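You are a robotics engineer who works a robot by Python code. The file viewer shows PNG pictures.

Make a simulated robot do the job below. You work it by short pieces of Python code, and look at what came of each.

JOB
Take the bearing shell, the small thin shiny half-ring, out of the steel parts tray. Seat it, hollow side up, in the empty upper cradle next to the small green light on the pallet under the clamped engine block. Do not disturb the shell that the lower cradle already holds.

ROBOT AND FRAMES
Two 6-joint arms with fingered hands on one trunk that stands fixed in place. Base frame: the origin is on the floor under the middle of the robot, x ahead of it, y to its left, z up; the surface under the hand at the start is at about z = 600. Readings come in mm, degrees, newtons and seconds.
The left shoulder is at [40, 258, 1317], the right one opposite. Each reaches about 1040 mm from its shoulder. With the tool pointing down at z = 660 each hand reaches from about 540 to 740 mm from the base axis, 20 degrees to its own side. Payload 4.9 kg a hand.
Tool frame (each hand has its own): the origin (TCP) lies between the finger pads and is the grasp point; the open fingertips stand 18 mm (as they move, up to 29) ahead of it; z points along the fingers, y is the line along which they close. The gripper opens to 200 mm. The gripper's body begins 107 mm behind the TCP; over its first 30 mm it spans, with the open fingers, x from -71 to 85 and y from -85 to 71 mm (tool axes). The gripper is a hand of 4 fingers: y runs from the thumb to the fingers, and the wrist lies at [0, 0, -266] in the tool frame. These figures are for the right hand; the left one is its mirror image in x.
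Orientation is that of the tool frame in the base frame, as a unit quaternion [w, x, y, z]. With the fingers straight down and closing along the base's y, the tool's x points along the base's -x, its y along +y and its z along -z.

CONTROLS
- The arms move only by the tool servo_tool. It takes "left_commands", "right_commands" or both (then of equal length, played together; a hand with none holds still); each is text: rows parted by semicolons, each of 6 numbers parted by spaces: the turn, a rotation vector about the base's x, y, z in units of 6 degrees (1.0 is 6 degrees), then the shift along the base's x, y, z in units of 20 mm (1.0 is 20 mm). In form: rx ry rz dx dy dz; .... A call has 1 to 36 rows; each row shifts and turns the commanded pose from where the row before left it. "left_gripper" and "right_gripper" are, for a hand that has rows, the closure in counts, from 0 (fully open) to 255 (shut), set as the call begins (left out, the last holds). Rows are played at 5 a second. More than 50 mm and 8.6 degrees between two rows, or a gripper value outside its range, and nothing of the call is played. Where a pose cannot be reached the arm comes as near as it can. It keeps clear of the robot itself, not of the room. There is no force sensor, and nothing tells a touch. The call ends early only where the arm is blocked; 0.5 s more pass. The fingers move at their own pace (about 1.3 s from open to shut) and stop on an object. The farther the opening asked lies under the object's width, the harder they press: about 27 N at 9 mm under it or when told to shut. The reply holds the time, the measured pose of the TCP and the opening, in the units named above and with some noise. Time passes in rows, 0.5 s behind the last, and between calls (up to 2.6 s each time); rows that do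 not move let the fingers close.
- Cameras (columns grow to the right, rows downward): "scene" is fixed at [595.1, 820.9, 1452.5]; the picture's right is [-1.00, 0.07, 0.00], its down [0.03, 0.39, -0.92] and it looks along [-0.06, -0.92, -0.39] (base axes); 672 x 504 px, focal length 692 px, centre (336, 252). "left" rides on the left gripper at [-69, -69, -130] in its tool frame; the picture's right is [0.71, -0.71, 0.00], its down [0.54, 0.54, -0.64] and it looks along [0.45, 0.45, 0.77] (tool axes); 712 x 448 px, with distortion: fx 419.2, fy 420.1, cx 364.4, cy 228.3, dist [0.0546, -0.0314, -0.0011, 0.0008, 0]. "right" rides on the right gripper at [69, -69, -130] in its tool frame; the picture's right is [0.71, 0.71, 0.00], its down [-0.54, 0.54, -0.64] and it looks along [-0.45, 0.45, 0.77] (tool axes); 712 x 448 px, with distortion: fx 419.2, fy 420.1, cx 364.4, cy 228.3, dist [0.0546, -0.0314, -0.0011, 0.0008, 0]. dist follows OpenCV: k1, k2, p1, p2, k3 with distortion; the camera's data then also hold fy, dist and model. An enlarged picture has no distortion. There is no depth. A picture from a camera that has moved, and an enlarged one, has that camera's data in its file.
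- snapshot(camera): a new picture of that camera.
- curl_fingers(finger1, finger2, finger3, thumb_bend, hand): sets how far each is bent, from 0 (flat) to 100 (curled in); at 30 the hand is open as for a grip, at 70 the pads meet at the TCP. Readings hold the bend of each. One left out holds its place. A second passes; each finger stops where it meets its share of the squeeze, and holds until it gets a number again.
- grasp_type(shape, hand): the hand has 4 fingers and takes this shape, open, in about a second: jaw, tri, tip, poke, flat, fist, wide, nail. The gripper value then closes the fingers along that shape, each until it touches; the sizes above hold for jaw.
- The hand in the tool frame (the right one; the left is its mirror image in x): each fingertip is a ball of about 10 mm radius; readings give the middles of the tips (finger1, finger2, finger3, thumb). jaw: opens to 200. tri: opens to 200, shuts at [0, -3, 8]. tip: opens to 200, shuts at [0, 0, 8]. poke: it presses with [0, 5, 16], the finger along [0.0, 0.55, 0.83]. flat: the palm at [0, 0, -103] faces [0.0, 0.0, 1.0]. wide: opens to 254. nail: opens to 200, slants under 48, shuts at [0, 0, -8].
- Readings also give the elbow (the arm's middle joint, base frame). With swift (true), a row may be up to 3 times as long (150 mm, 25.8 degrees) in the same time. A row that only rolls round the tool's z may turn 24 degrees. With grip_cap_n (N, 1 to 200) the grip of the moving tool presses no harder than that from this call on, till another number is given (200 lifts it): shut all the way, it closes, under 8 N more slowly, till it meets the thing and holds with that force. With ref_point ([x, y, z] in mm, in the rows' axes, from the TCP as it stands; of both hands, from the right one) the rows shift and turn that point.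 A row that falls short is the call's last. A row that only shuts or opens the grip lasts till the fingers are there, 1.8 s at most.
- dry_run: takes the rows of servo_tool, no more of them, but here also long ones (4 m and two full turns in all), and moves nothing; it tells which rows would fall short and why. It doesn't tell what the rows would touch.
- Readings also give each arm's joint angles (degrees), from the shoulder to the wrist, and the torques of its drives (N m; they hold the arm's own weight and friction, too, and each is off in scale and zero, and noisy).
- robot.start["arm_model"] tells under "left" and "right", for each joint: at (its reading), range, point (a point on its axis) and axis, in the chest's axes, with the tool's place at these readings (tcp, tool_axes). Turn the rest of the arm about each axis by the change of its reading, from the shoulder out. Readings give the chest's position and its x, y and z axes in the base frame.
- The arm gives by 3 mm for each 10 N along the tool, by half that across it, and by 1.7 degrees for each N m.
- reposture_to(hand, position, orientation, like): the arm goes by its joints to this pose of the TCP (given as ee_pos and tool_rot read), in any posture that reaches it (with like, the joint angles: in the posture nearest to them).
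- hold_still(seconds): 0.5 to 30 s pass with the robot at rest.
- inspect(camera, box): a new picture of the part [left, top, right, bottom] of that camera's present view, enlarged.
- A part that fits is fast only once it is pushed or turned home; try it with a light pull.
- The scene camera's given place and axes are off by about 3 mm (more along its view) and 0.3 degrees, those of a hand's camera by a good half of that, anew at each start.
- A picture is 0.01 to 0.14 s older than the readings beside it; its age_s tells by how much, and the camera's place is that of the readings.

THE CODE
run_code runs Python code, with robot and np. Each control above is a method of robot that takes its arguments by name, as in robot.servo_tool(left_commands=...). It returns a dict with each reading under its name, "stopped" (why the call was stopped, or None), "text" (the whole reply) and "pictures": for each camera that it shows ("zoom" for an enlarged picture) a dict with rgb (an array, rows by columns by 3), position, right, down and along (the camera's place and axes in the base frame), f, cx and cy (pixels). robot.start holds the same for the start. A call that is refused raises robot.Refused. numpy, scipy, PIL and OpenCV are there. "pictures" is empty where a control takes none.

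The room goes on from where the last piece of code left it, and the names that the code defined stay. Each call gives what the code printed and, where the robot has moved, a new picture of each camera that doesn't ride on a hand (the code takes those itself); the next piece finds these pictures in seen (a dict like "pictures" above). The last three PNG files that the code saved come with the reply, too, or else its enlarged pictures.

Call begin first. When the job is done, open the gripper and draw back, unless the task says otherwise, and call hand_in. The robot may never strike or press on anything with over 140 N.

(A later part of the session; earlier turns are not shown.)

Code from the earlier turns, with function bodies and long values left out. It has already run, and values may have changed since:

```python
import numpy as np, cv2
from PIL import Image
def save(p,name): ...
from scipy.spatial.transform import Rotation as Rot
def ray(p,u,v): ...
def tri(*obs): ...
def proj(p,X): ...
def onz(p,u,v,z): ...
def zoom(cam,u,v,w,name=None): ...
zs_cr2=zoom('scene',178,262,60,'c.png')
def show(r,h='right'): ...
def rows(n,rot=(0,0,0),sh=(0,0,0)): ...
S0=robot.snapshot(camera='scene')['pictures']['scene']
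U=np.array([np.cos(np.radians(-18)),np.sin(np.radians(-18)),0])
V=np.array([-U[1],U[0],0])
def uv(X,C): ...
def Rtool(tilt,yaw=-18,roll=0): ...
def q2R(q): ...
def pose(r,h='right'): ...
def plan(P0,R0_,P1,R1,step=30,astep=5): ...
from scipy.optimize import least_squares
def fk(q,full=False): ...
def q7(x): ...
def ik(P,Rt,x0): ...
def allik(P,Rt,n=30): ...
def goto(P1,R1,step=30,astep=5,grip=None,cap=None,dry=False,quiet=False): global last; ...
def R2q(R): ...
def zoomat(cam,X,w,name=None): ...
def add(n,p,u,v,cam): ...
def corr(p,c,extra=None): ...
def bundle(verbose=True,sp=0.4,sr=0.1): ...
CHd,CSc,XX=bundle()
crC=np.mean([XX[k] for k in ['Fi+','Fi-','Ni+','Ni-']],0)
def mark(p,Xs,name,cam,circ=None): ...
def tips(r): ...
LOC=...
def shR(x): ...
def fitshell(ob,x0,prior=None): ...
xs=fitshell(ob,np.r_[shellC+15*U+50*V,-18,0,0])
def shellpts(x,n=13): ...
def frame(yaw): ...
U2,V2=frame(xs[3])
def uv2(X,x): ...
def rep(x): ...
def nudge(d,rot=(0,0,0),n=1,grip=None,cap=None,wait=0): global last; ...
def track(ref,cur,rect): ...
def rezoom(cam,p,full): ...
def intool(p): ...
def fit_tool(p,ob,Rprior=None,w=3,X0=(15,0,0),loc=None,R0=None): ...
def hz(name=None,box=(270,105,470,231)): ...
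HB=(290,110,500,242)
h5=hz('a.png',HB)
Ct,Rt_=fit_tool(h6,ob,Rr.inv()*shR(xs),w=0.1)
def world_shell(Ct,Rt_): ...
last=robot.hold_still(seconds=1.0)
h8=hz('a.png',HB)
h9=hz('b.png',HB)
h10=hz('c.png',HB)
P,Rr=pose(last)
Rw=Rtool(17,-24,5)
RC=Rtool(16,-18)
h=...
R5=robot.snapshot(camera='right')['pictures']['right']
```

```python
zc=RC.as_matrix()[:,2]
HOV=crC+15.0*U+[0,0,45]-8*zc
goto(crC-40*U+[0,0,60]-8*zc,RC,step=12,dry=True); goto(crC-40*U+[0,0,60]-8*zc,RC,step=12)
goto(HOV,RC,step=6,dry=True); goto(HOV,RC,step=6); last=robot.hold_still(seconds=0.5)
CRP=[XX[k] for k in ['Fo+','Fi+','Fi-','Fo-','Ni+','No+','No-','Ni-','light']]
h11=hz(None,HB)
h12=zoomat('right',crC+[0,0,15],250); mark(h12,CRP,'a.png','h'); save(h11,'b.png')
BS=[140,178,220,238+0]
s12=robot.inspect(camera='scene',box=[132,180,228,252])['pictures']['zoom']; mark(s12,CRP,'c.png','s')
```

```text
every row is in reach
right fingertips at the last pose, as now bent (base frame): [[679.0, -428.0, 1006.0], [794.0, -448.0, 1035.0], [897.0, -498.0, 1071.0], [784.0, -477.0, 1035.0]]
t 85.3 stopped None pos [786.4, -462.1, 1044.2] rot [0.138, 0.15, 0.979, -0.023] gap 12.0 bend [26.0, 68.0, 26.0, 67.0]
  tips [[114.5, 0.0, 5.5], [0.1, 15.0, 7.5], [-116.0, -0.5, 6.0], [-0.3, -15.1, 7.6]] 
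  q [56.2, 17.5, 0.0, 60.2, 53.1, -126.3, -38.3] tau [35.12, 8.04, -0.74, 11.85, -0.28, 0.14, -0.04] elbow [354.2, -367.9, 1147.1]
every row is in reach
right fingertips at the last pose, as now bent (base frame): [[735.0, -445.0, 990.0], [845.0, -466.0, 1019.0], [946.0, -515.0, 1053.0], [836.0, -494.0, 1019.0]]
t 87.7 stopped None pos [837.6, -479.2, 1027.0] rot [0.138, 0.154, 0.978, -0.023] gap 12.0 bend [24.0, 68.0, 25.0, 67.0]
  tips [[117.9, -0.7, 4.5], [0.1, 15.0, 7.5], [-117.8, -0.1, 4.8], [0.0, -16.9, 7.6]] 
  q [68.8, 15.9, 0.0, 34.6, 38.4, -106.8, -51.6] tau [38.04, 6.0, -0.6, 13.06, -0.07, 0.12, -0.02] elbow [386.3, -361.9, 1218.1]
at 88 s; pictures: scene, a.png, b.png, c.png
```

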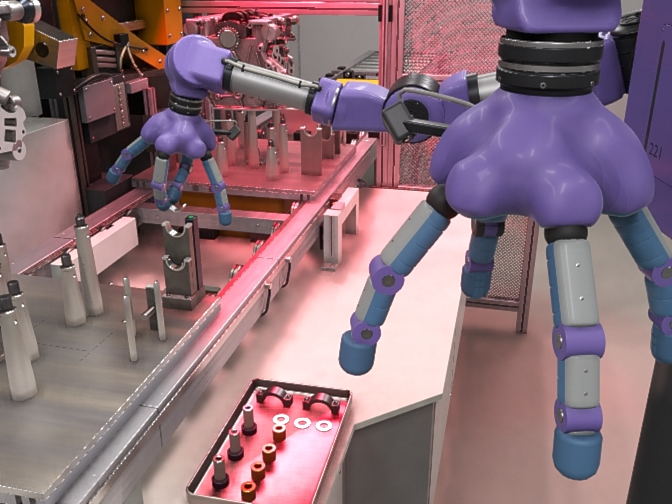

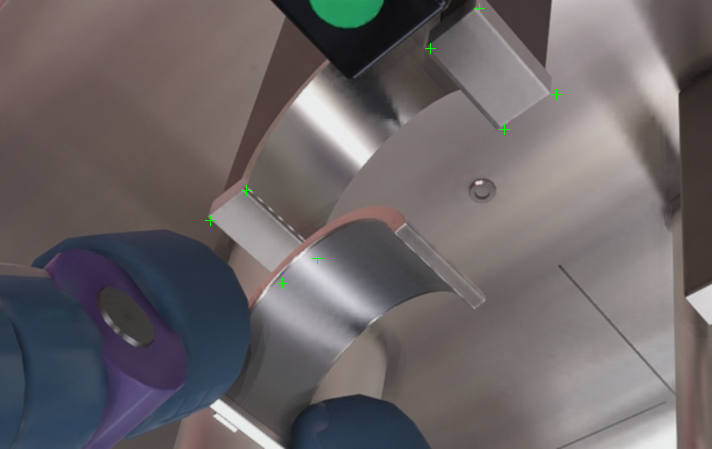

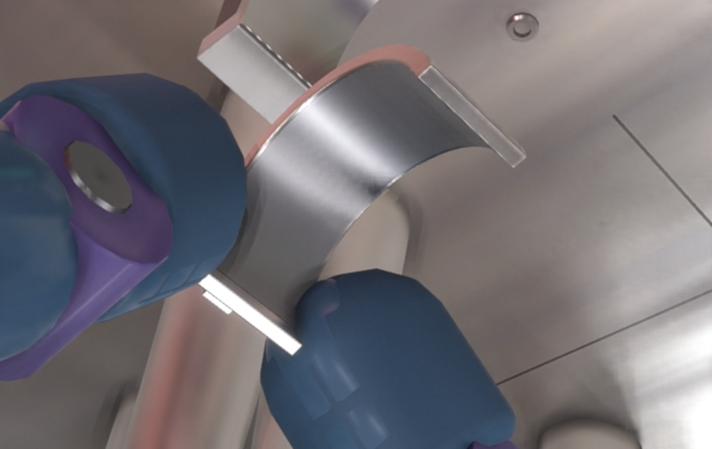

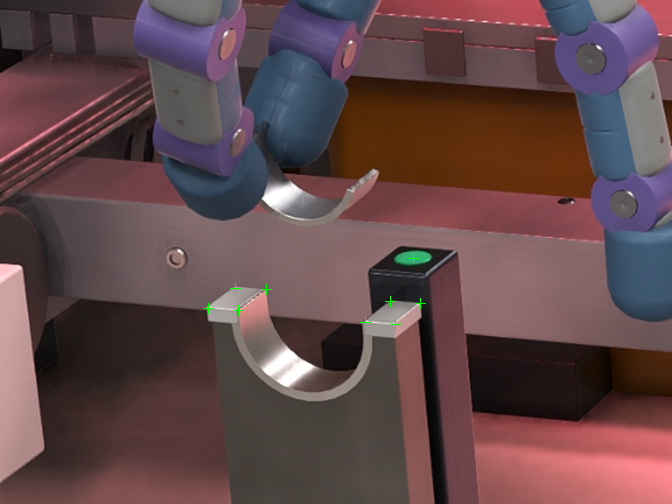

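```python
P,Rr=pose(last)
ob=[('A-y',430,65),('A+y',526,157),('B+y',291,355),('A-yi',418,76),('A+yi',514,167),('B+yi',302,346)]
Ct,Rt_=fit_tool(h11,ob,Rt_,w=0.1)
xw=world_shell(Ct,Rt_)
Rcr=Rot.from_euler('z',-17.9,degrees=True)
CL={k:Rcr.inv().apply(XX[k]-crC) for k in ['Fo+','Fi+','Fi-','Fo-','Ni+','No+','No-','Ni-','light']}; print(CL)
CL={'Fo+':[28.5,8.5,0],'Fi+':[19.3,8.5,0],'Fi-':[19.3,-8.5,0],'Fo-':[28.5,-8.5,0],'Ni+':[-19.3,8.5,0],'No+':[-28.5,8.5,0],'No-':[-28.5,-8.5,0],'Ni-':[-19.3,-8.5,0],'light':CL['light']}
obc=[('Fo-',210,220),('Fi-',245,190),('Ni-',430,48),('No-',476,7),('No+',551,93),('Ni+',501,128)]
Cc,Rc_=fit_tool(h12,obc,Rr.inv()*Rcr,w=4,X0=Rr.inv().apply(crC-P),loc=CL)
print('predicted',Rr.inv().apply(crC-P))
def rel():
    print('shell in cradle',Rc_.inv().apply(Ct-Cc),(Rc_.inv()*Rt_).as_euler('ZXY',degrees=True))
    for i in (1,3): print('tip in cradle',Rc_.inv().apply(np.array(last['right_fingertips'][i])-Cc),'in shell',Rt_.inv().apply(np.array(last['right_fingertips'][i])-Ct))
rel()
mark(s12,shellpts(xw)+CRP,'a.png','s')
```

```text
C tool [16.72 -0.82  1.66] drot [ 2.4  -4.9  -0.41] rms 0.98 sd [0.24 0.39 0.75 0.9  0.61 0.27]
shell world [ 822.51 -475.24 1020.68] yaw,roll,pitch [-18.18  -1.89 -19.62]
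{'Fo+': array([28.32,  8.83, -0.06]), 'Fi+': array([19.31,  8.51,  0.12]), 'Fi-': array([19.16, -8.44,  0.16]), 'Fo-': array([28.57, -8.07, -0.12]), 'Ni+': array([-19.3 ,   8.36,  -0.21]), 'No+': array([-28.33,   8.31,  -0.17]), 'No-': array([-28.15,  -8.71,  -0.08]), 'Ni-': array([-19.17,  -8.43,  -0.07]), 'light': array([-19.51, -24.  ,   7.3 ])}
C tool [25.07 -0.34 48.1 ] drot [-0.06 -0.36 -0.41] rms 1.32 sd [0.12 0.22 0.57 0.24 0.22 0.15]
predicted [25.92  0.24 45.55]
shell in cradle [-4.55 -0.39 46.97] [ -0.67  -1.84 -19.26]
tip in cradle [13.21 15.23 45.83] in shell [16.38 15.86 -6.39]
tip in cradle [ 12.97 -16.67  45.79] in shell [ 16.16 -16.02  -7.44]
at 88 s; pictures: a.png
```

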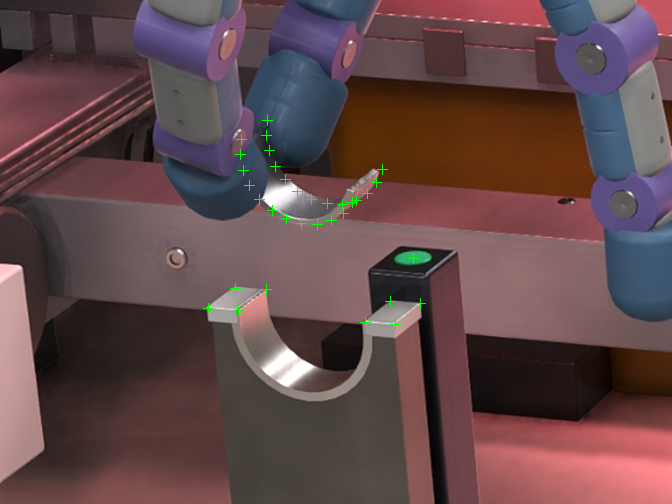

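```python
nudge(np.array([0,0,-24.])+0.8*U,n=10,wait=3); show(last)
HB2=(300,60,560,224)
h13=hz('a.png',HB2)
SB=[144,195,212,246]
s13=robot.inspect(camera='scene',box=SB)['pictures']['zoom']; save(s13,'b.png')
h14=hz('c.png',HB)
```

```text
t 90.9 stopped None pos [839.6, -479.1, 1003.2] rot [0.138, 0.157, 0.978, -0.02] gap 12.0 bend [24.0, 68.0, 25.0, 67.0]
  tips [[117.9, -0.7, 4.5], [0.1, 15.0, 7.5], [-117.8, -0.1, 4.8], [0.0, -16.9, 7.6]] 
  q [68.1, 15.9, 0.0, 32.3, 37.1, -102.9, -53.5] tau [39.14, 6.16, -0.7, 12.58, -0.14, 0.14, -0.07] elbow [385.0, -361.1, 1212.4]
at 91 s; pictures: scene, a.png, b.png, c.png
```

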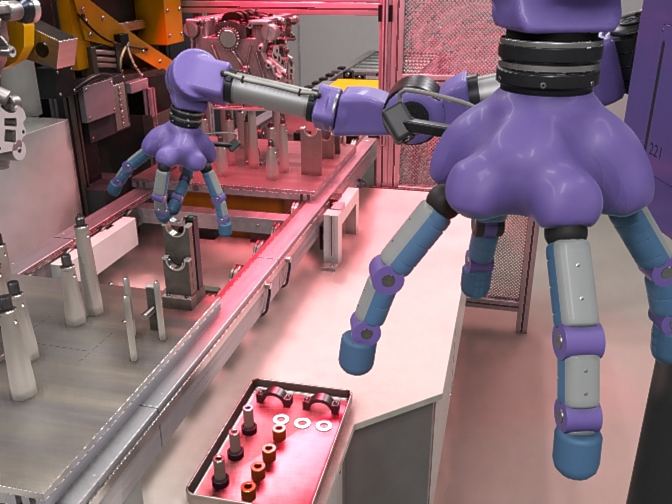

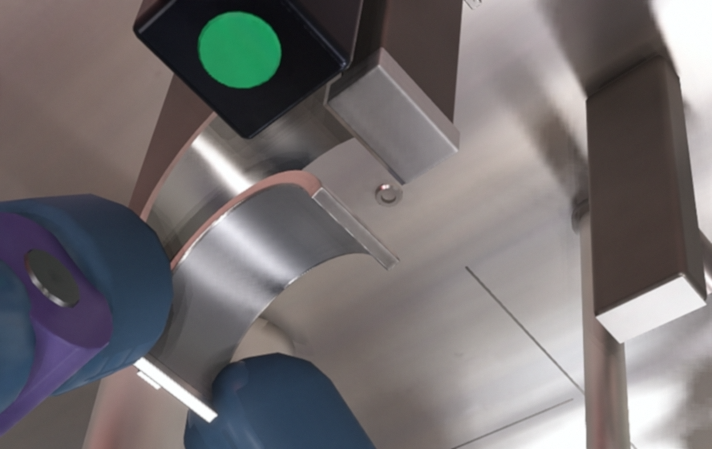

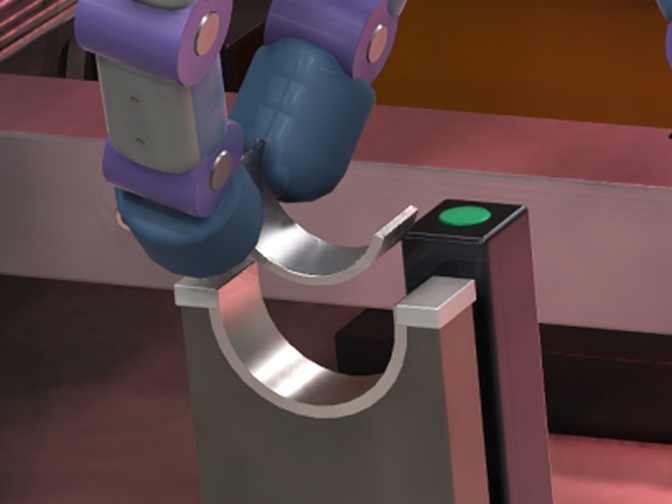

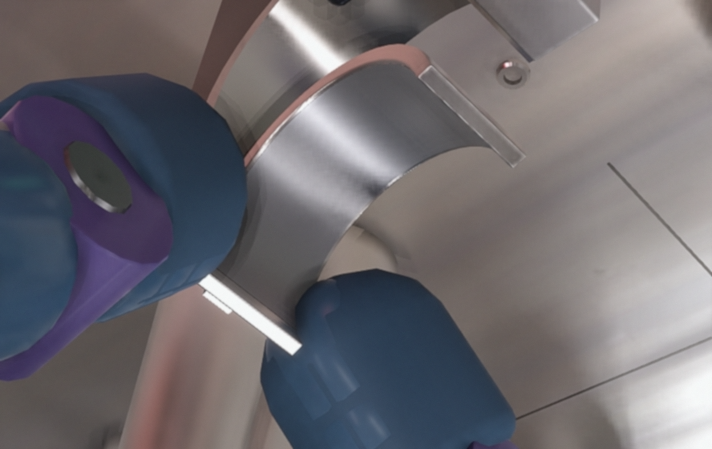

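```python
def W(k): return crC+Rcr.apply(CL[k])
def joint(hp,hc,hs,sp,sc_,ss,x0):
    P,Rr=pose(last); qh=intool(hp); qs=corr(sp,CSc)
    off=np.mean([np.array((u,v))-proj(qs,W(k)) for k,u,v in sc_],0)
    def f(x):
        Pt=P+x[6:9]; Rt=Rot.from_rotvec(np.radians(x[9:12]))*Rr
        S=lambda k: crC+Rcr.apply(x[:3]+shR(x).apply(LOC[k]))
        r=[(proj(qh,Rt.inv().apply(W(k)-Pt))-(u,v))/1.5 for k,u,v in hc]
        r+=[(proj(qh,Rt.inv().apply(S(k)-Pt))-(u,v))/1.2 for k,u,v in hs]
        r+=[(proj(qs,S(k))+off-(u,v))/1.2 for k,u,v in ss]
        r+=[x[6:9]/2,x[9:12]/0.3,(x[3:5])/3]
        return np.concatenate(r)
    s=least_squares(f,np.r_[x0,np.zeros(6)]); x=s.x
    print('shell in cradle',x[:6],'tool corr',x[6:],'rms',np.sqrt(np.mean(s.fun**2)).round(2),'off',off)
    print('sd',np.sqrt(np.diag(np.linalg.inv(s.jac.T@s.jac)))[:6])
    Pt=P+x[6:9]; Rt=Rot.from_rotvec(np.radians(x[9:12]))*Rr
    for i in (1,3): print('tip',Rcr.inv().apply(Pt+Rt.apply(last['right_fingertips'][i])-crC))
    return x
SC=[('Fo+',175,286),('Fi+',217,290),('Fi-',257,261),('Ni+',396,306),('No+',438,309),('No-',475,281),('Ni-',433,277),('light',465,215)]
xj=joint(h13,[('Ni-',326,105),('No-',380,63),('No+',458,149),('Ni+',402,184),('light',239,49)],
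 [('A-y',323,187),('A+y',398,261),('B+y',209,422),('A-yi',313,196),('A+yi',389,269),('B+yi',217,415)],
 s13,SC,[('A+y',384,241),('A-y',418,211),('A+yi',375,236),('A-yi',411,206)],[-2,0,22,0,0,-19])
def toW(x): return np.r_[crC+Rcr.apply(x[:3]),(Rcr*shR(x)).as_euler('ZXY',degrees=True)]
mark(s13,shellpts(toW(xj))+CRP,'a.png','s')
```

```text
shell in cradle [ -2.33   1.98  21.    -1.13  -2.19 -21.41] tool corr [-1.24  1.77  1.35 -0.01  0.12  0.25] rms 0.78 off [-0.11  0.38]
sd [0.14 0.16 0.24 0.45 0.71 0.74]
tip [14.38 16.94 21.41]
tip [ 14.47 -14.96  21.23]
at 91 s; pictures: a.png
```

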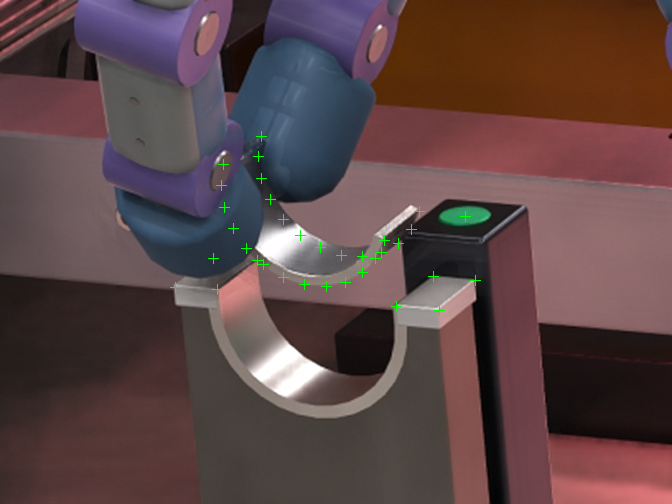

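```python
nudge(-1.8*V+0.2*U,n=2,wait=1)
nudge([0,0,-11.],n=8,wait=3); show(last)
h15=hz('a.png',(310,80,520,212))
s15=robot.inspect(camera='scene',box=SB)['pictures']['zoom']; save(s15,'b.png')
```

```text
t 93.9 stopped None pos [840.4, -481.0, 990.5] rot [0.138, 0.157, 0.978, -0.02] gap 11.1 bend [24.0, 68.0, 24.0, 67.0]
  tips [[117.9, -0.7, 4.5], [0.1, 15.0, 7.5], [-119.1, -0.1, 4.9], [0.0, -16.9, 7.6]] 
  q [67.8, 16.0, 0.0, 31.3, 36.4, -101.0, -54.5] tau [38.59, 6.46, -0.83, 13.23, -0.15, 0.15, -0.06] elbow [384.2, -362.4, 1213.1]
at 94 s; pictures: scene, a.png, b.png
```

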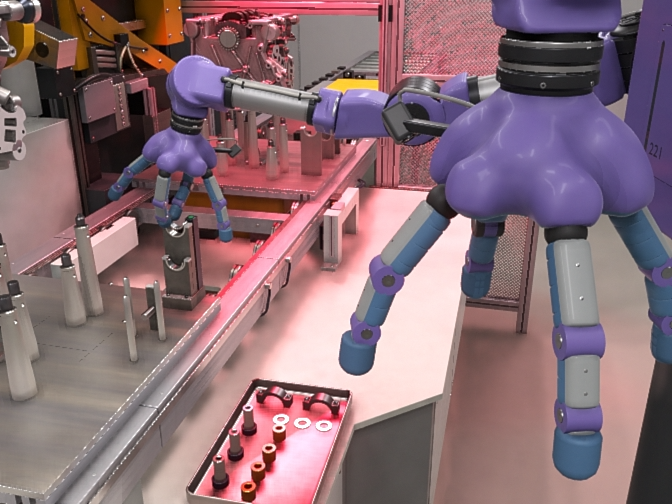

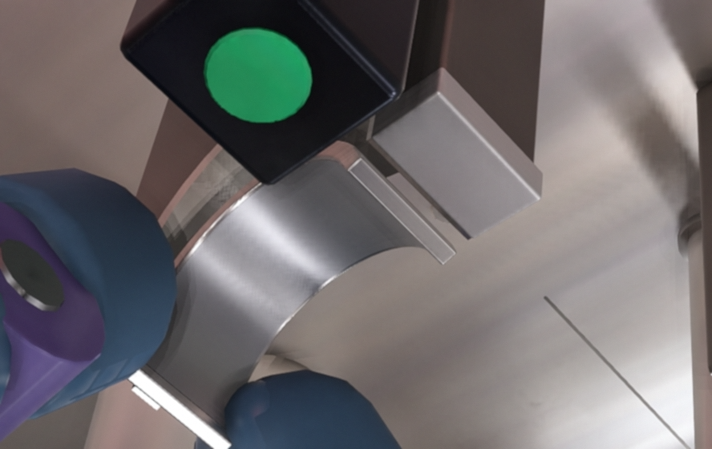

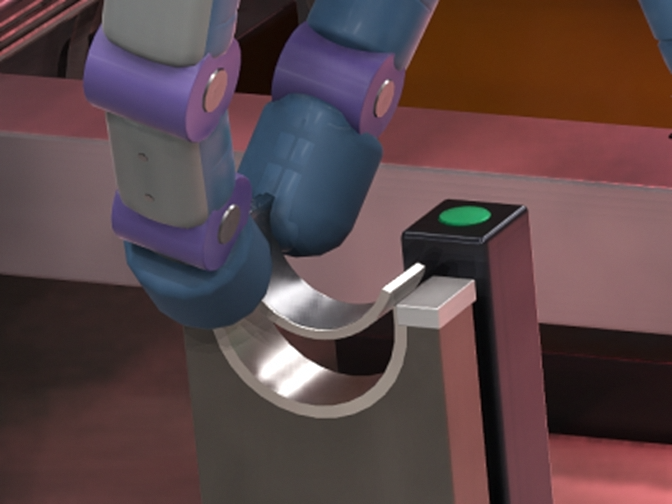

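```python
xj=joint(h15,[('Ni-',372,138),('No-',438,88),('No+',540,197),('Ni+',470,238),('light',258,75)],
 [('A-y',361,158),('A+y',455,252),('A-yi',349,169),('A+yi',443,263),('B+yi',231,442),('B-y',129,378)],
 s15,SC,[('A+y',391,294),('A-y',425,267),('A+yi',382,290),('A-yi',417,263)],xj[:6])
mark(s15,shellpts(toW(xj))+CRP,'a.png','s')
```

```text
shell in cradle [ -1.7   -0.27   8.85  -0.6   -0.07 -22.56] tool corr [-2.72  1.45  3.14 -0.05  0.16  0.14] rms 0.96 off [-0.11  0.38]
sd [0.12 0.14 0.21 0.43 0.6  0.7 ]
tip [14.45 14.61 10.49]
tip [ 14.48 -17.29  10.34]
at 94 s; pictures: a.png
```

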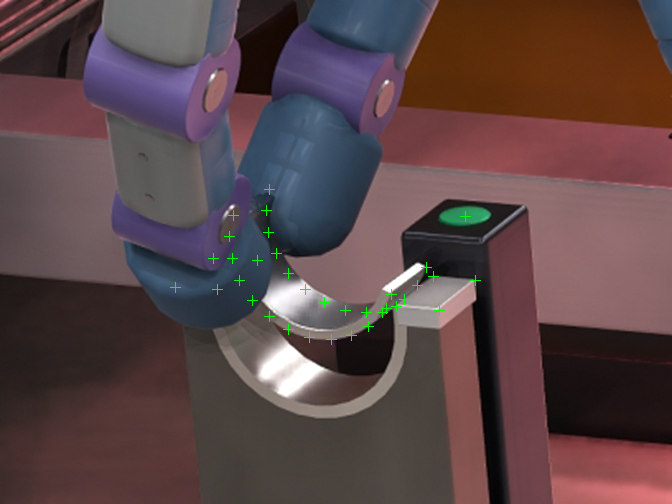

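```python
HB3=(310,100,520,232)
def stepview(ds,name='a.png'):
    A=[];B=[]
    for d in ds:
        nudge(d,n=3,wait=2); print(last['right_ee_pos'],last['right_finger_gap'],last['right_fingertips'][1],last['right_fingertips'][3],last['right_joint torques'],last['stopped'])
        h=hz(None,HB3); s=robot.inspect(camera='scene',box=SB)['pictures']['zoom']
        A.append(h['rgb'][20:420,100:580]);B.append(s['rgb'][130:470,80:560])
    Image.fromarray(np.vstack([np.hstack(A),np.hstack(B)])).save(name)
    return h,s
h16,s16=stepview([[0,0,-3.]]*3)
```

```text
[839.1, -481.6, 988.7] 13.0 [-0.5, 16.1, 8.6] [-0.2, -15.6, 7.0] [37.84, 6.4, -1.26, 13.12, -0.1, 0.11, -0.11] None
[840.2, -480.9, 985.1] 13.0 [-0.5, 16.1, 8.6] [-0.2, -15.6, 7.0] [38.65, 6.47, -0.78, 13.66, -0.11, 0.06, -0.06] None
[838.6, -479.6, 982.9] 13.2 [-0.5, 16.1, 8.6] [-0.2, -16.1, 6.0] [37.86, 5.55, -1.13, 12.68, -0.08, 0.1, -0.02] None
at 97 s; pictures: scene, a.png
```

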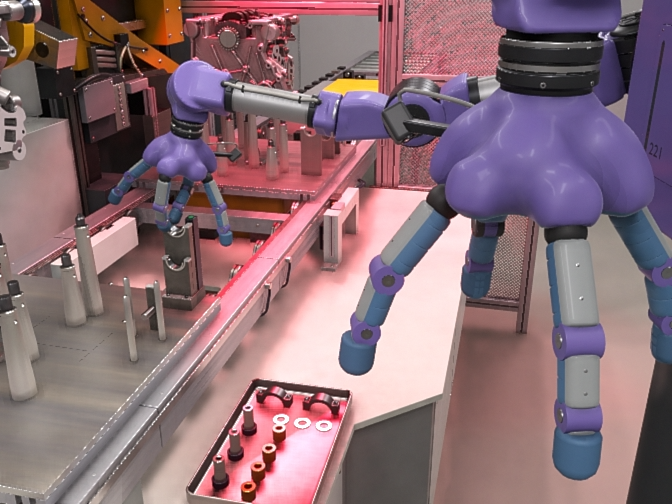

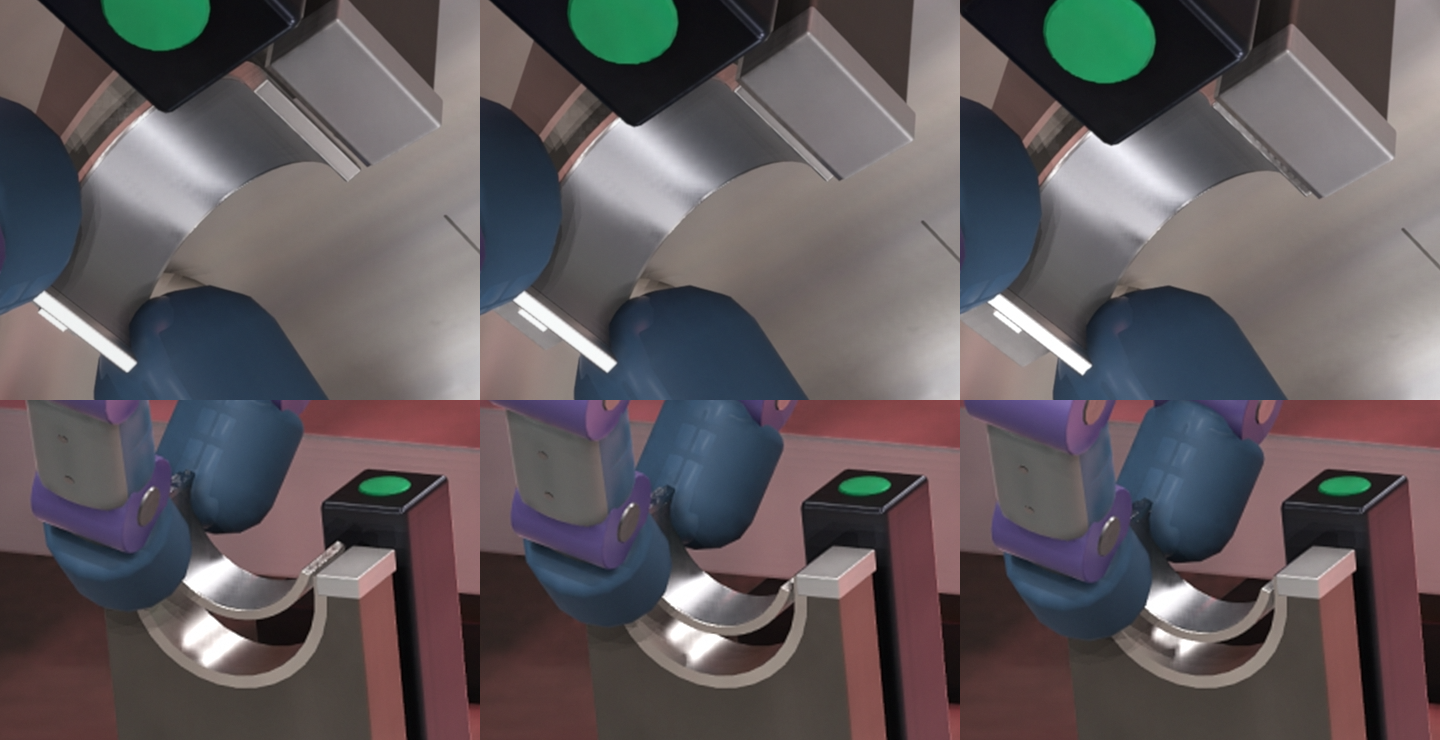

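```python
h16,s16=stepview([1.2*U+[0,0,-0.3],[0,0,-2.],[0,0,-2.]])
```

```text
[840.6, -481.5, 982.1] 12.9 [1.1, 15.4, 8.1] [0.0, -16.1, 7.7] [37.66, 5.64, -1.41, 12.92, -0.07, 0.16, -0.04] None
[840.8, -482.0, 980.8] 11.6 [0.0, 16.4, 7.3] [0.2, -15.0, 8.2] [38.4, 6.11, -1.21, 13.36, -0.11, 0.28, -0.08] None
[839.8, -481.0, 977.8] 11.7 [0.5, 15.2, 8.6] [0.2, -15.0, 8.2] [38.13, 5.95, -1.07, 12.35, -0.15, 0.11, -0.02] None
at 101 s; pictures: scene, a.png
```

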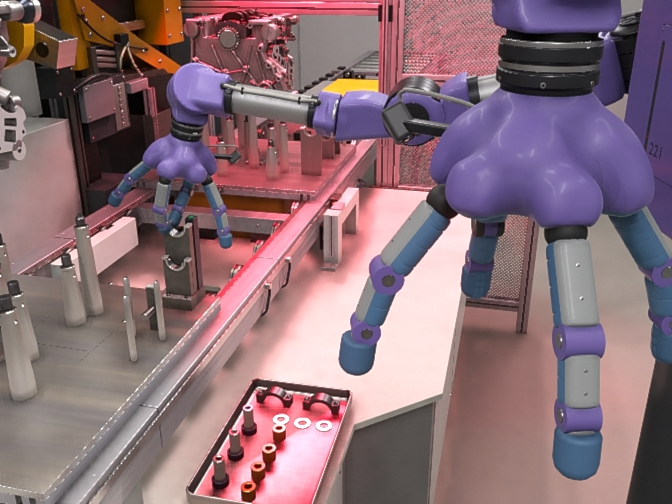

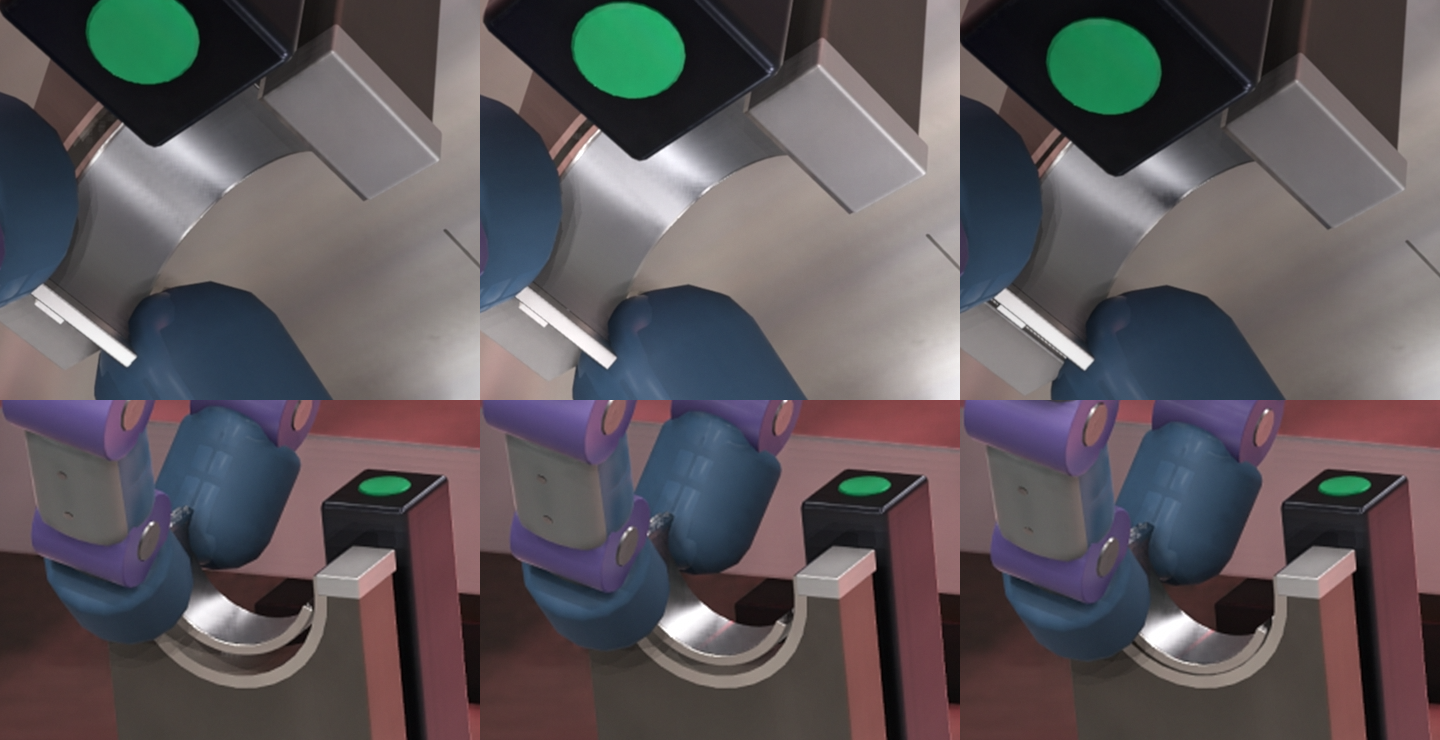

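```python
h17,s17=stepview([0.3*U+[0,0,-1.5],[0,0,-1.5],[0,0,-1.5]])
s18=zoom('scene',180,230,60,'b.png')
```

```text
[840.7, -481.7, 976.5] 12.2 [0.4, 16.1, 8.4] [0.2, -15.0, 8.2] [38.54, 5.94, -1.15, 12.83, -0.09, 0.09, -0.02] None
[838.9, -482.6, 974.8] 12.1 [0.4, 14.8, 8.0] [0.2, -15.0, 8.2] [37.75, 5.56, -1.01, 13.03, -0.15, 0.04, 0.05] None
[841.2, -481.0, 973.9] 12.1 [0.4, 14.8, 8.0] [0.2, -15.0, 8.2] [38.27, 5.72, -1.43, 12.02, -0.07, 0.17, -0.07] None
at 104 s; pictures: scene, a.png, b.png
```

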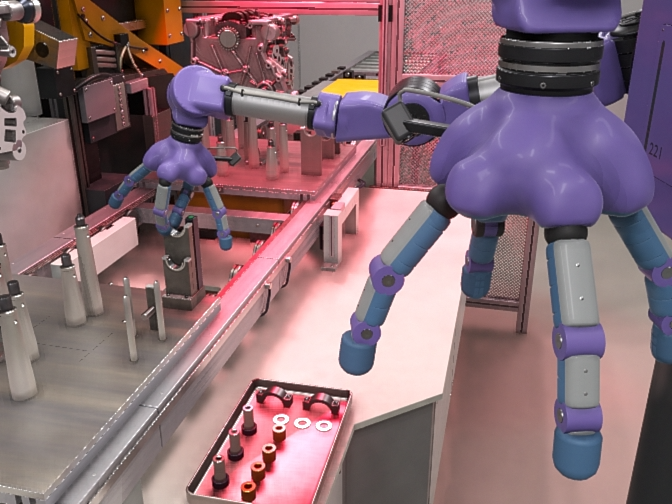

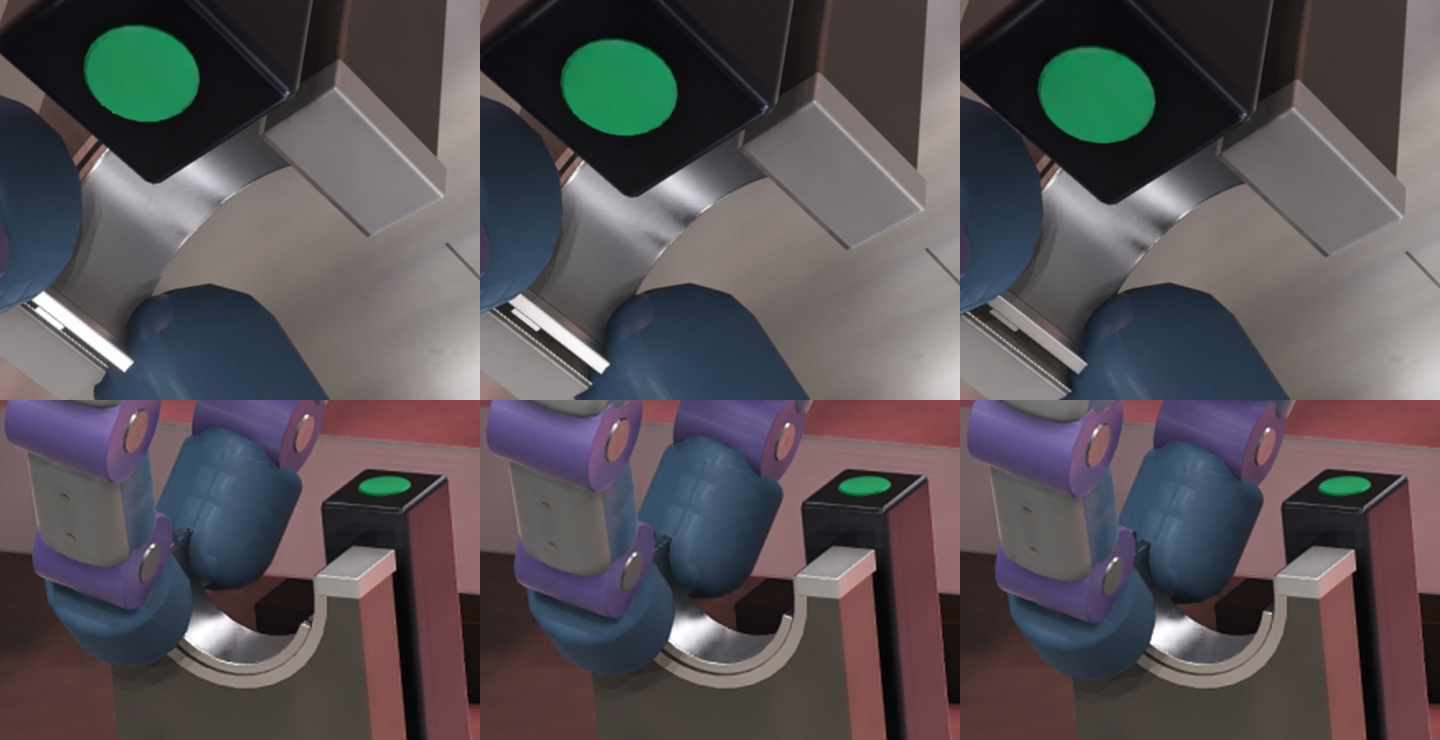

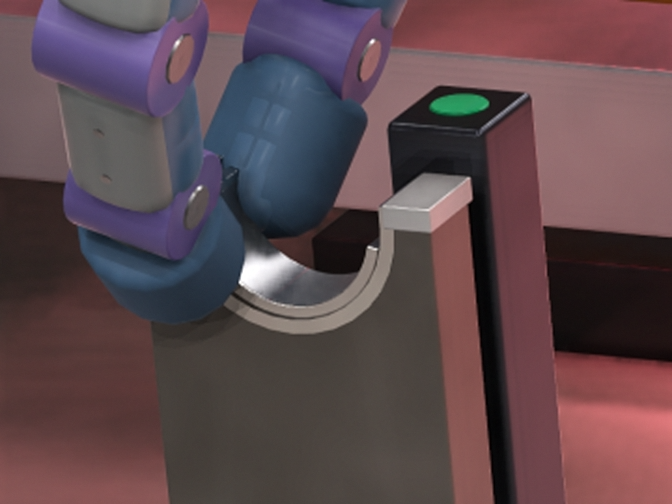

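```python
h17,s17=stepview([0.2*U+[0,0,-1.0],[0,0,-0.8]])
s18=zoom('scene',180,230,60,'b.png')
```

```text
[841.4, -481.4, 973.4] 12.4 [0.4, 14.8, 8.0] [0.2, -15.0, 8.2] [38.08, 5.46, -1.45, 12.67, -0.18, 0.2, -0.12] None
[841.4, -480.9, 972.6] 12.4 [0.4, 14.8, 8.0] [0.2, -15.0, 8.2] [38.42, 6.07, -0.67, 12.77, -0.18, 0.17, 0.0] None
at 106 s; pictures: scene, a.png, b.png
```

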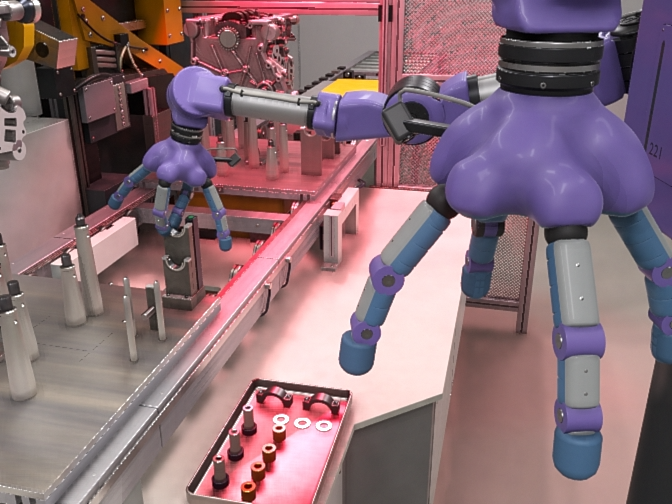

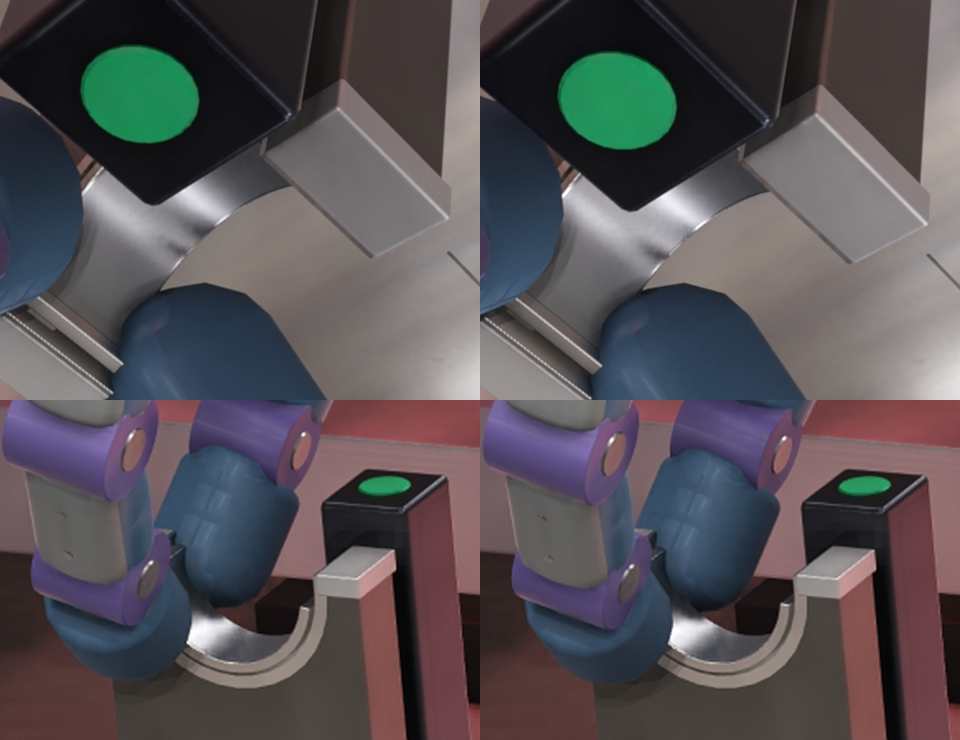

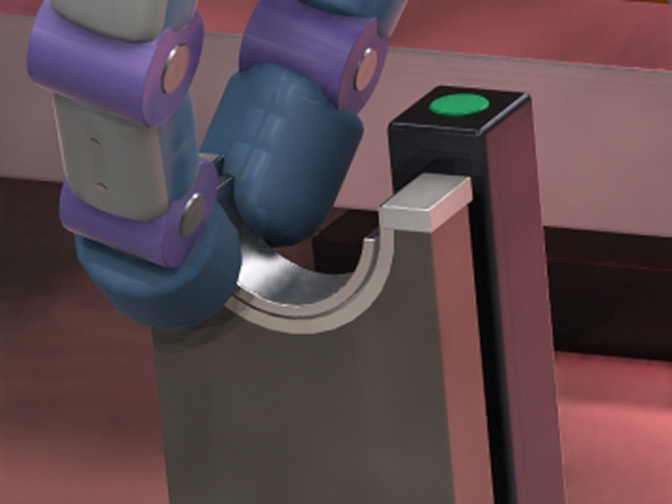

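```python
nudge([0,0,0],cap=4,wait=3); show(last)
nudge([0,0,0],grip=228,wait=6); show(last)
s19=zoom('scene',180,230,60,'a.png')
nudge([0,0,0],grip=210,wait=5); show(last)
s20=zoom('scene',180,230,60,'b.png'); h20=hz('c.png',HB3)
```

```text
t 107.1 stopped None pos [841.3, -481.0, 972.5] rot [0.138, 0.157, 0.978, -0.02] gap 12.4 bend [16.0, 68.0, 17.0, 67.0]
  tips [[129.9, -0.2, -1.1], [0.9, 16.0, 8.0], [-129.8, 0.4, -1.5], [0.0, -15.3, 6.7]] 
  q [68.1, 15.8, 0.0, 27.9, 34.4, -96.9, -56.4] tau [38.44, 5.75, -1.26, 12.77, -0.03, 0.28, -0.12] elbow [386.0, -358.5, 1213.4]
t 109.5 stopped None pos [841.5, -480.9, 972.3] rot [0.138, 0.157, 0.978, -0.02] gap 19.6 bend [0.0, 66.0, 0.0, 66.0]
  tips [[142.7, 0.2, -9.7], [0.0, 20.7, 8.3], [-145.9, -0.3, -13.2], [-0.2, -19.5, 8.2]] 
  q [68.2, 15.8, 0.0, 27.8, 34.4, -96.9, -56.5] tau [38.49, 6.22, -1.43, 13.39, -0.15, 0.19, -0.07] elbow [386.0, -358.5, 1213.4]
t 111.3 stopped None pos [841.5, -480.9, 972.4] rot [0.138, 0.157, 0.978, -0.02] gap 33.2 bend [0.0, 63.0, 0.0, 63.0]
  tips [[146.3, 0.4, -12.6], [-0.3, 27.0, 9.2], [-145.9, -0.3, -13.2], [0.2, -27.0, 7.9]] 
  q [68.2, 15.8, 0.0, 27.8, 34.4, -96.9, -56.5] tau [38.51, 6.08, -0.54, 12.34, -0.14, 0.15, -0.05] elbow [386.0, -358.5, 1213.4]
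at 111 s; pictures: scene, a.png, b.png, c.png
```

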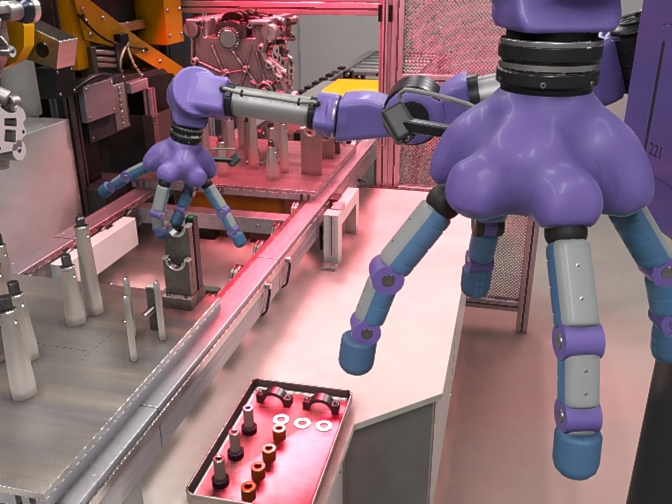

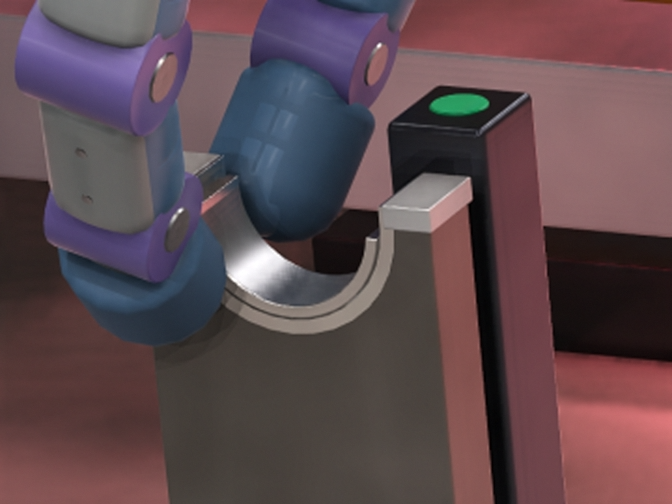

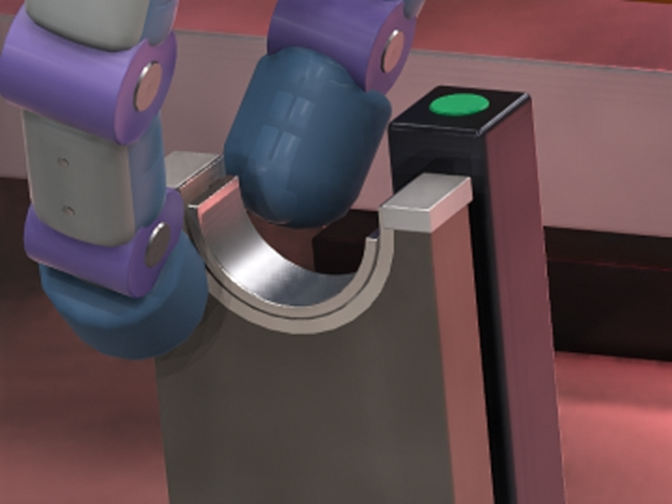

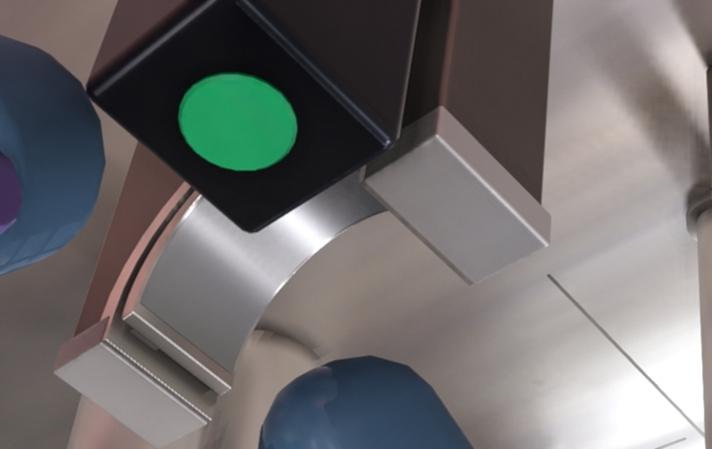

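```python
nudge([0,0,25],n=8); nudge([0,0,45],n=5,wait=1); show(last)
nudge(-25*U+45*V,n=5,wait=2); show(last)
h21=zoomat('right',crC+[0,0,-15],190,'a.png')
s21=zoom('scene',180,230,60,'b.png')
s22=zoom('scene',178,262,60,'c.png')
d=np.abs(s22['rgb'].astype(int)-zs_cr2['rgb']).mean(2); print('lower shell shift',track(zs_cr2,s22,(195,195,415,345)))
```

```text
t 114.8 stopped None pos [841.7, -481.7, 1040.3] rot [0.138, 0.157, 0.978, -0.02] gap 33.2 bend [0.0, 63.0, 0.0, 63.0]
  tips [[146.3, 0.4, -12.6], [-0.3, 27.0, 9.2], [-145.9, -0.3, -13.2], [0.2, -27.0, 7.9]] 
  q [71.2, 16.1, 0.0, 32.0, 38.3, -106.7, -52.1] tau [39.66, 6.02, -0.81, 12.94, -0.05, 0.08, 0.0] elbow [388.7, -361.6, 1234.6]
t 116.3 stopped None pos [831.3, -431.2, 1041.9] rot [0.139, 0.157, 0.978, -0.02] gap 33.2 bend [0.0, 63.0, 0.0, 63.0]
  tips [[146.3, 0.4, -12.6], [-0.3, 27.0, 9.2], [-145.9, -0.3, -13.2], [0.2, -27.0, 7.9]] 
  q [64.6, 12.9, 0.0, 45.2, 42.4, -115.9, -43.3] tau [38.77, 6.15, -1.15, 12.12, -0.05, 0.15, -0.11] elbow [382.8, -341.4, 1191.2]
lower shell shift (0, 0, 0.98)
at 116 s; pictures: scene, a.png, b.png, c.png
```

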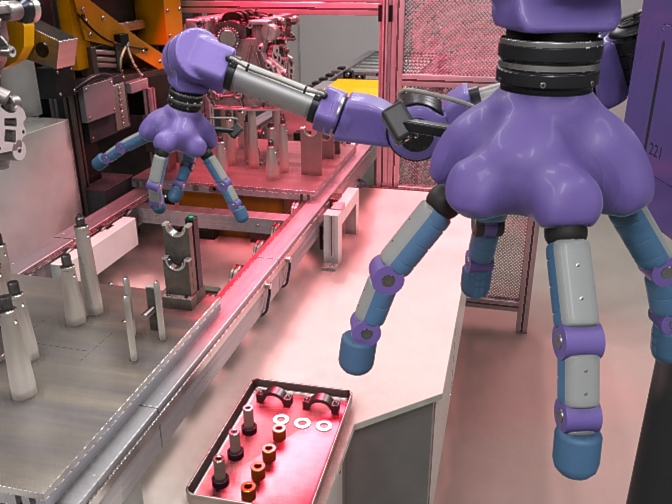

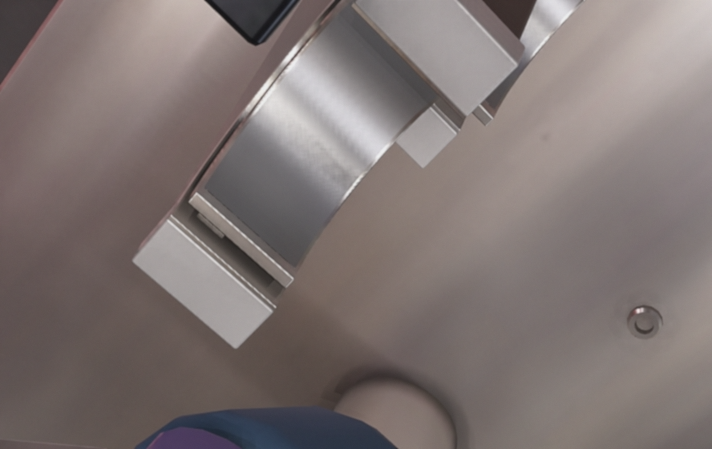

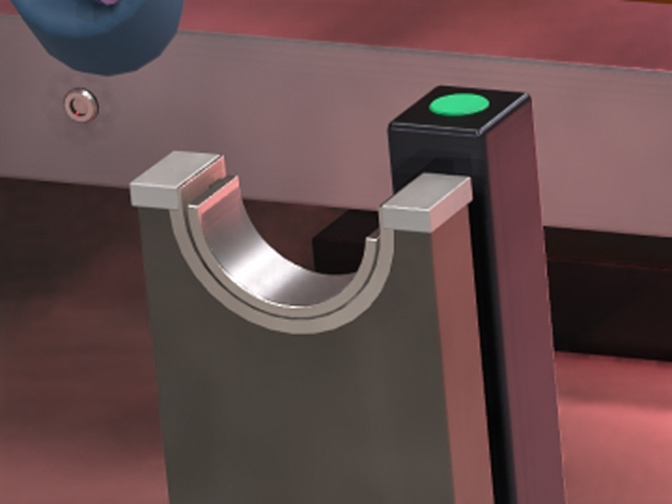

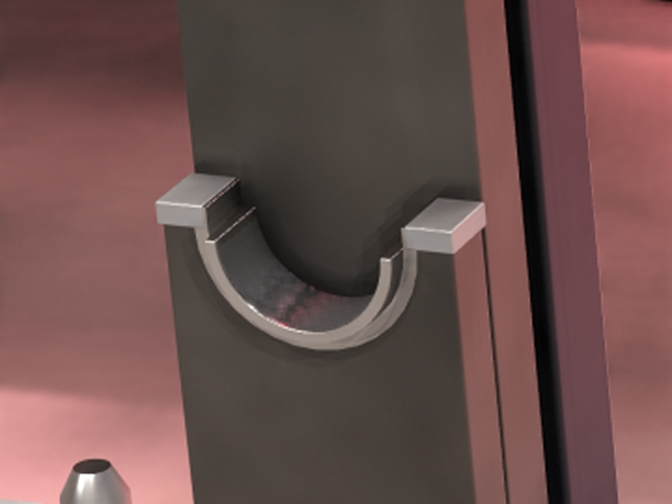

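```python
goto([690,-400,1045],RC,step=20,dry=True); goto([690,-400,1045],RC,step=20)
goto([560,-380,930],Rtool(20),step=20,dry=True); goto([560,-380,930],Rtool(20),step=20)
nudge([0,0,0],grip=0,cap=200,wait=7); show(last)
last=robot.hold_still(seconds=3)
s23=zoom('scene',180,230,60,'a.png'); s24=zoom('scene',178,262,60)
print('upper shift',track(s21,s23,(180,170,390,325)),'lower shift',track(zs_cr2,s24,(195,195,415,345)))
z1c=robot.inspect(camera='scene',box=[230,370,370,475])['pictures']['zoom']
S2=robot.snapshot(camera='scene')['pictures']['scene']
a=cv2.resize(S0['rgb'][360:504,170:370],None,fx=3,fy=3,interpolation=cv2.INTER_CUBIC);b=cv2.resize(S2['rgb'][360:504,170:370],None,fx=3,fy=3,interpolation=cv2.INTER_CUBIC)
Image.fromarray(np.hstack([a,b])).save('b.png')
x=fitshell([('B-y',h21,189,201,'h'),('B+y',h21,285,287,'h'),('B+y',s23,188,206,'s'),('B-y',s23,229,176,'s'),('A+y',s23,377,239,'s')],np.r_[crC+[0,0,-5],-18,0,0])
print('in cradle',Rcr.inv().apply(x[:3]-crC),x[3:])
```

```text
every row is in reach
right fingertips at the last pose, as now bent (base frame): [[552.0, -355.0, 1018.0], [700.0, -375.0, 1036.0], [820.0, -442.0, 1097.0], [683.0, -426.0, 1037.0]]
t 118.4 stopped None pos [689.7, -399.4, 1044.4] rot [0.138, 0.156, 0.978, -0.024] gap 33.3 bend [0.0, 63.0, 0.0, 63.0]
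  tips [[146.3, 0.4, -12.6], [-0.3, 27.0, 9.2], [-145.9, -0.3, -13.2], [0.2, -27.0, 7.9]] 
  q [40.5, 16.9, 0.0, 89.9, 76.1, -153.7, -10.0] tau [30.15, 8.04, -1.16, 9.92, -0.16, -0.07, 0.0] elbow [297.5, -365.6, 1066.6]
every row is in reach
right fingertips at the last pose, as now bent (base frame): [[425.0, -337.0, 894.0], [571.0, -355.0, 922.0], [687.0, -421.0, 992.0], [554.0, -407.0, 923.0]]
t 120.9 stopped None pos [560.0, -380.6, 931.4] rot [0.17, 0.152, 0.973, -0.028] gap 33.3 bend [0.0, 63.0, 0.0, 63.0]
  tips [[146.3, 0.4, -12.6], [-0.3, 27.0, 9.2], [-145.9, -0.3, -13.2], [0.2, -27.0, 7.9]] 
  q [10.0, 24.4, 0.0, 115.8, 68.6, -134.1, -14.2] tau [19.61, 10.64, -1.47, 10.78, -0.34, -0.06, -0.08] elbow [130.7, -411.6, 986.7]
t 123.8 stopped None pos [560.0, -379.6, 930.8] rot [0.17, 0.152, 0.973, -0.028] gap 199.1 bend [0.0, 30.0, 0.0, 30.0]
  tips [[146.3, 0.4, -12.6], [-0.1, 110.3, 7.7], [-145.9, -0.3, -13.2], [0.2, -110.4, 7.6]] 
  q [10.0, 24.4, 0.0, 115.9, 68.7, -134.3, -14.1] tau [19.41, 10.86, -0.57, 9.87, -0.36, -0.07, 0.02] elbow [130.7, -411.6, 986.7]
upper shift (0, 0, 0.99) lower shift (0, 0, 1.0)
fit [ 826.82 -475.84  970.97  -16.19    0.5    -6.31] res [ 1.69 -3.33  2.56 -3.43 -1.08 -1.62 -2.84 -1.48 -0.67 -0.01]
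in cradle [ 0.97 -0.21 -4.98] [-16.19   0.5   -6.31]
at 127 s; pictures: scene, a.png, b.png
```

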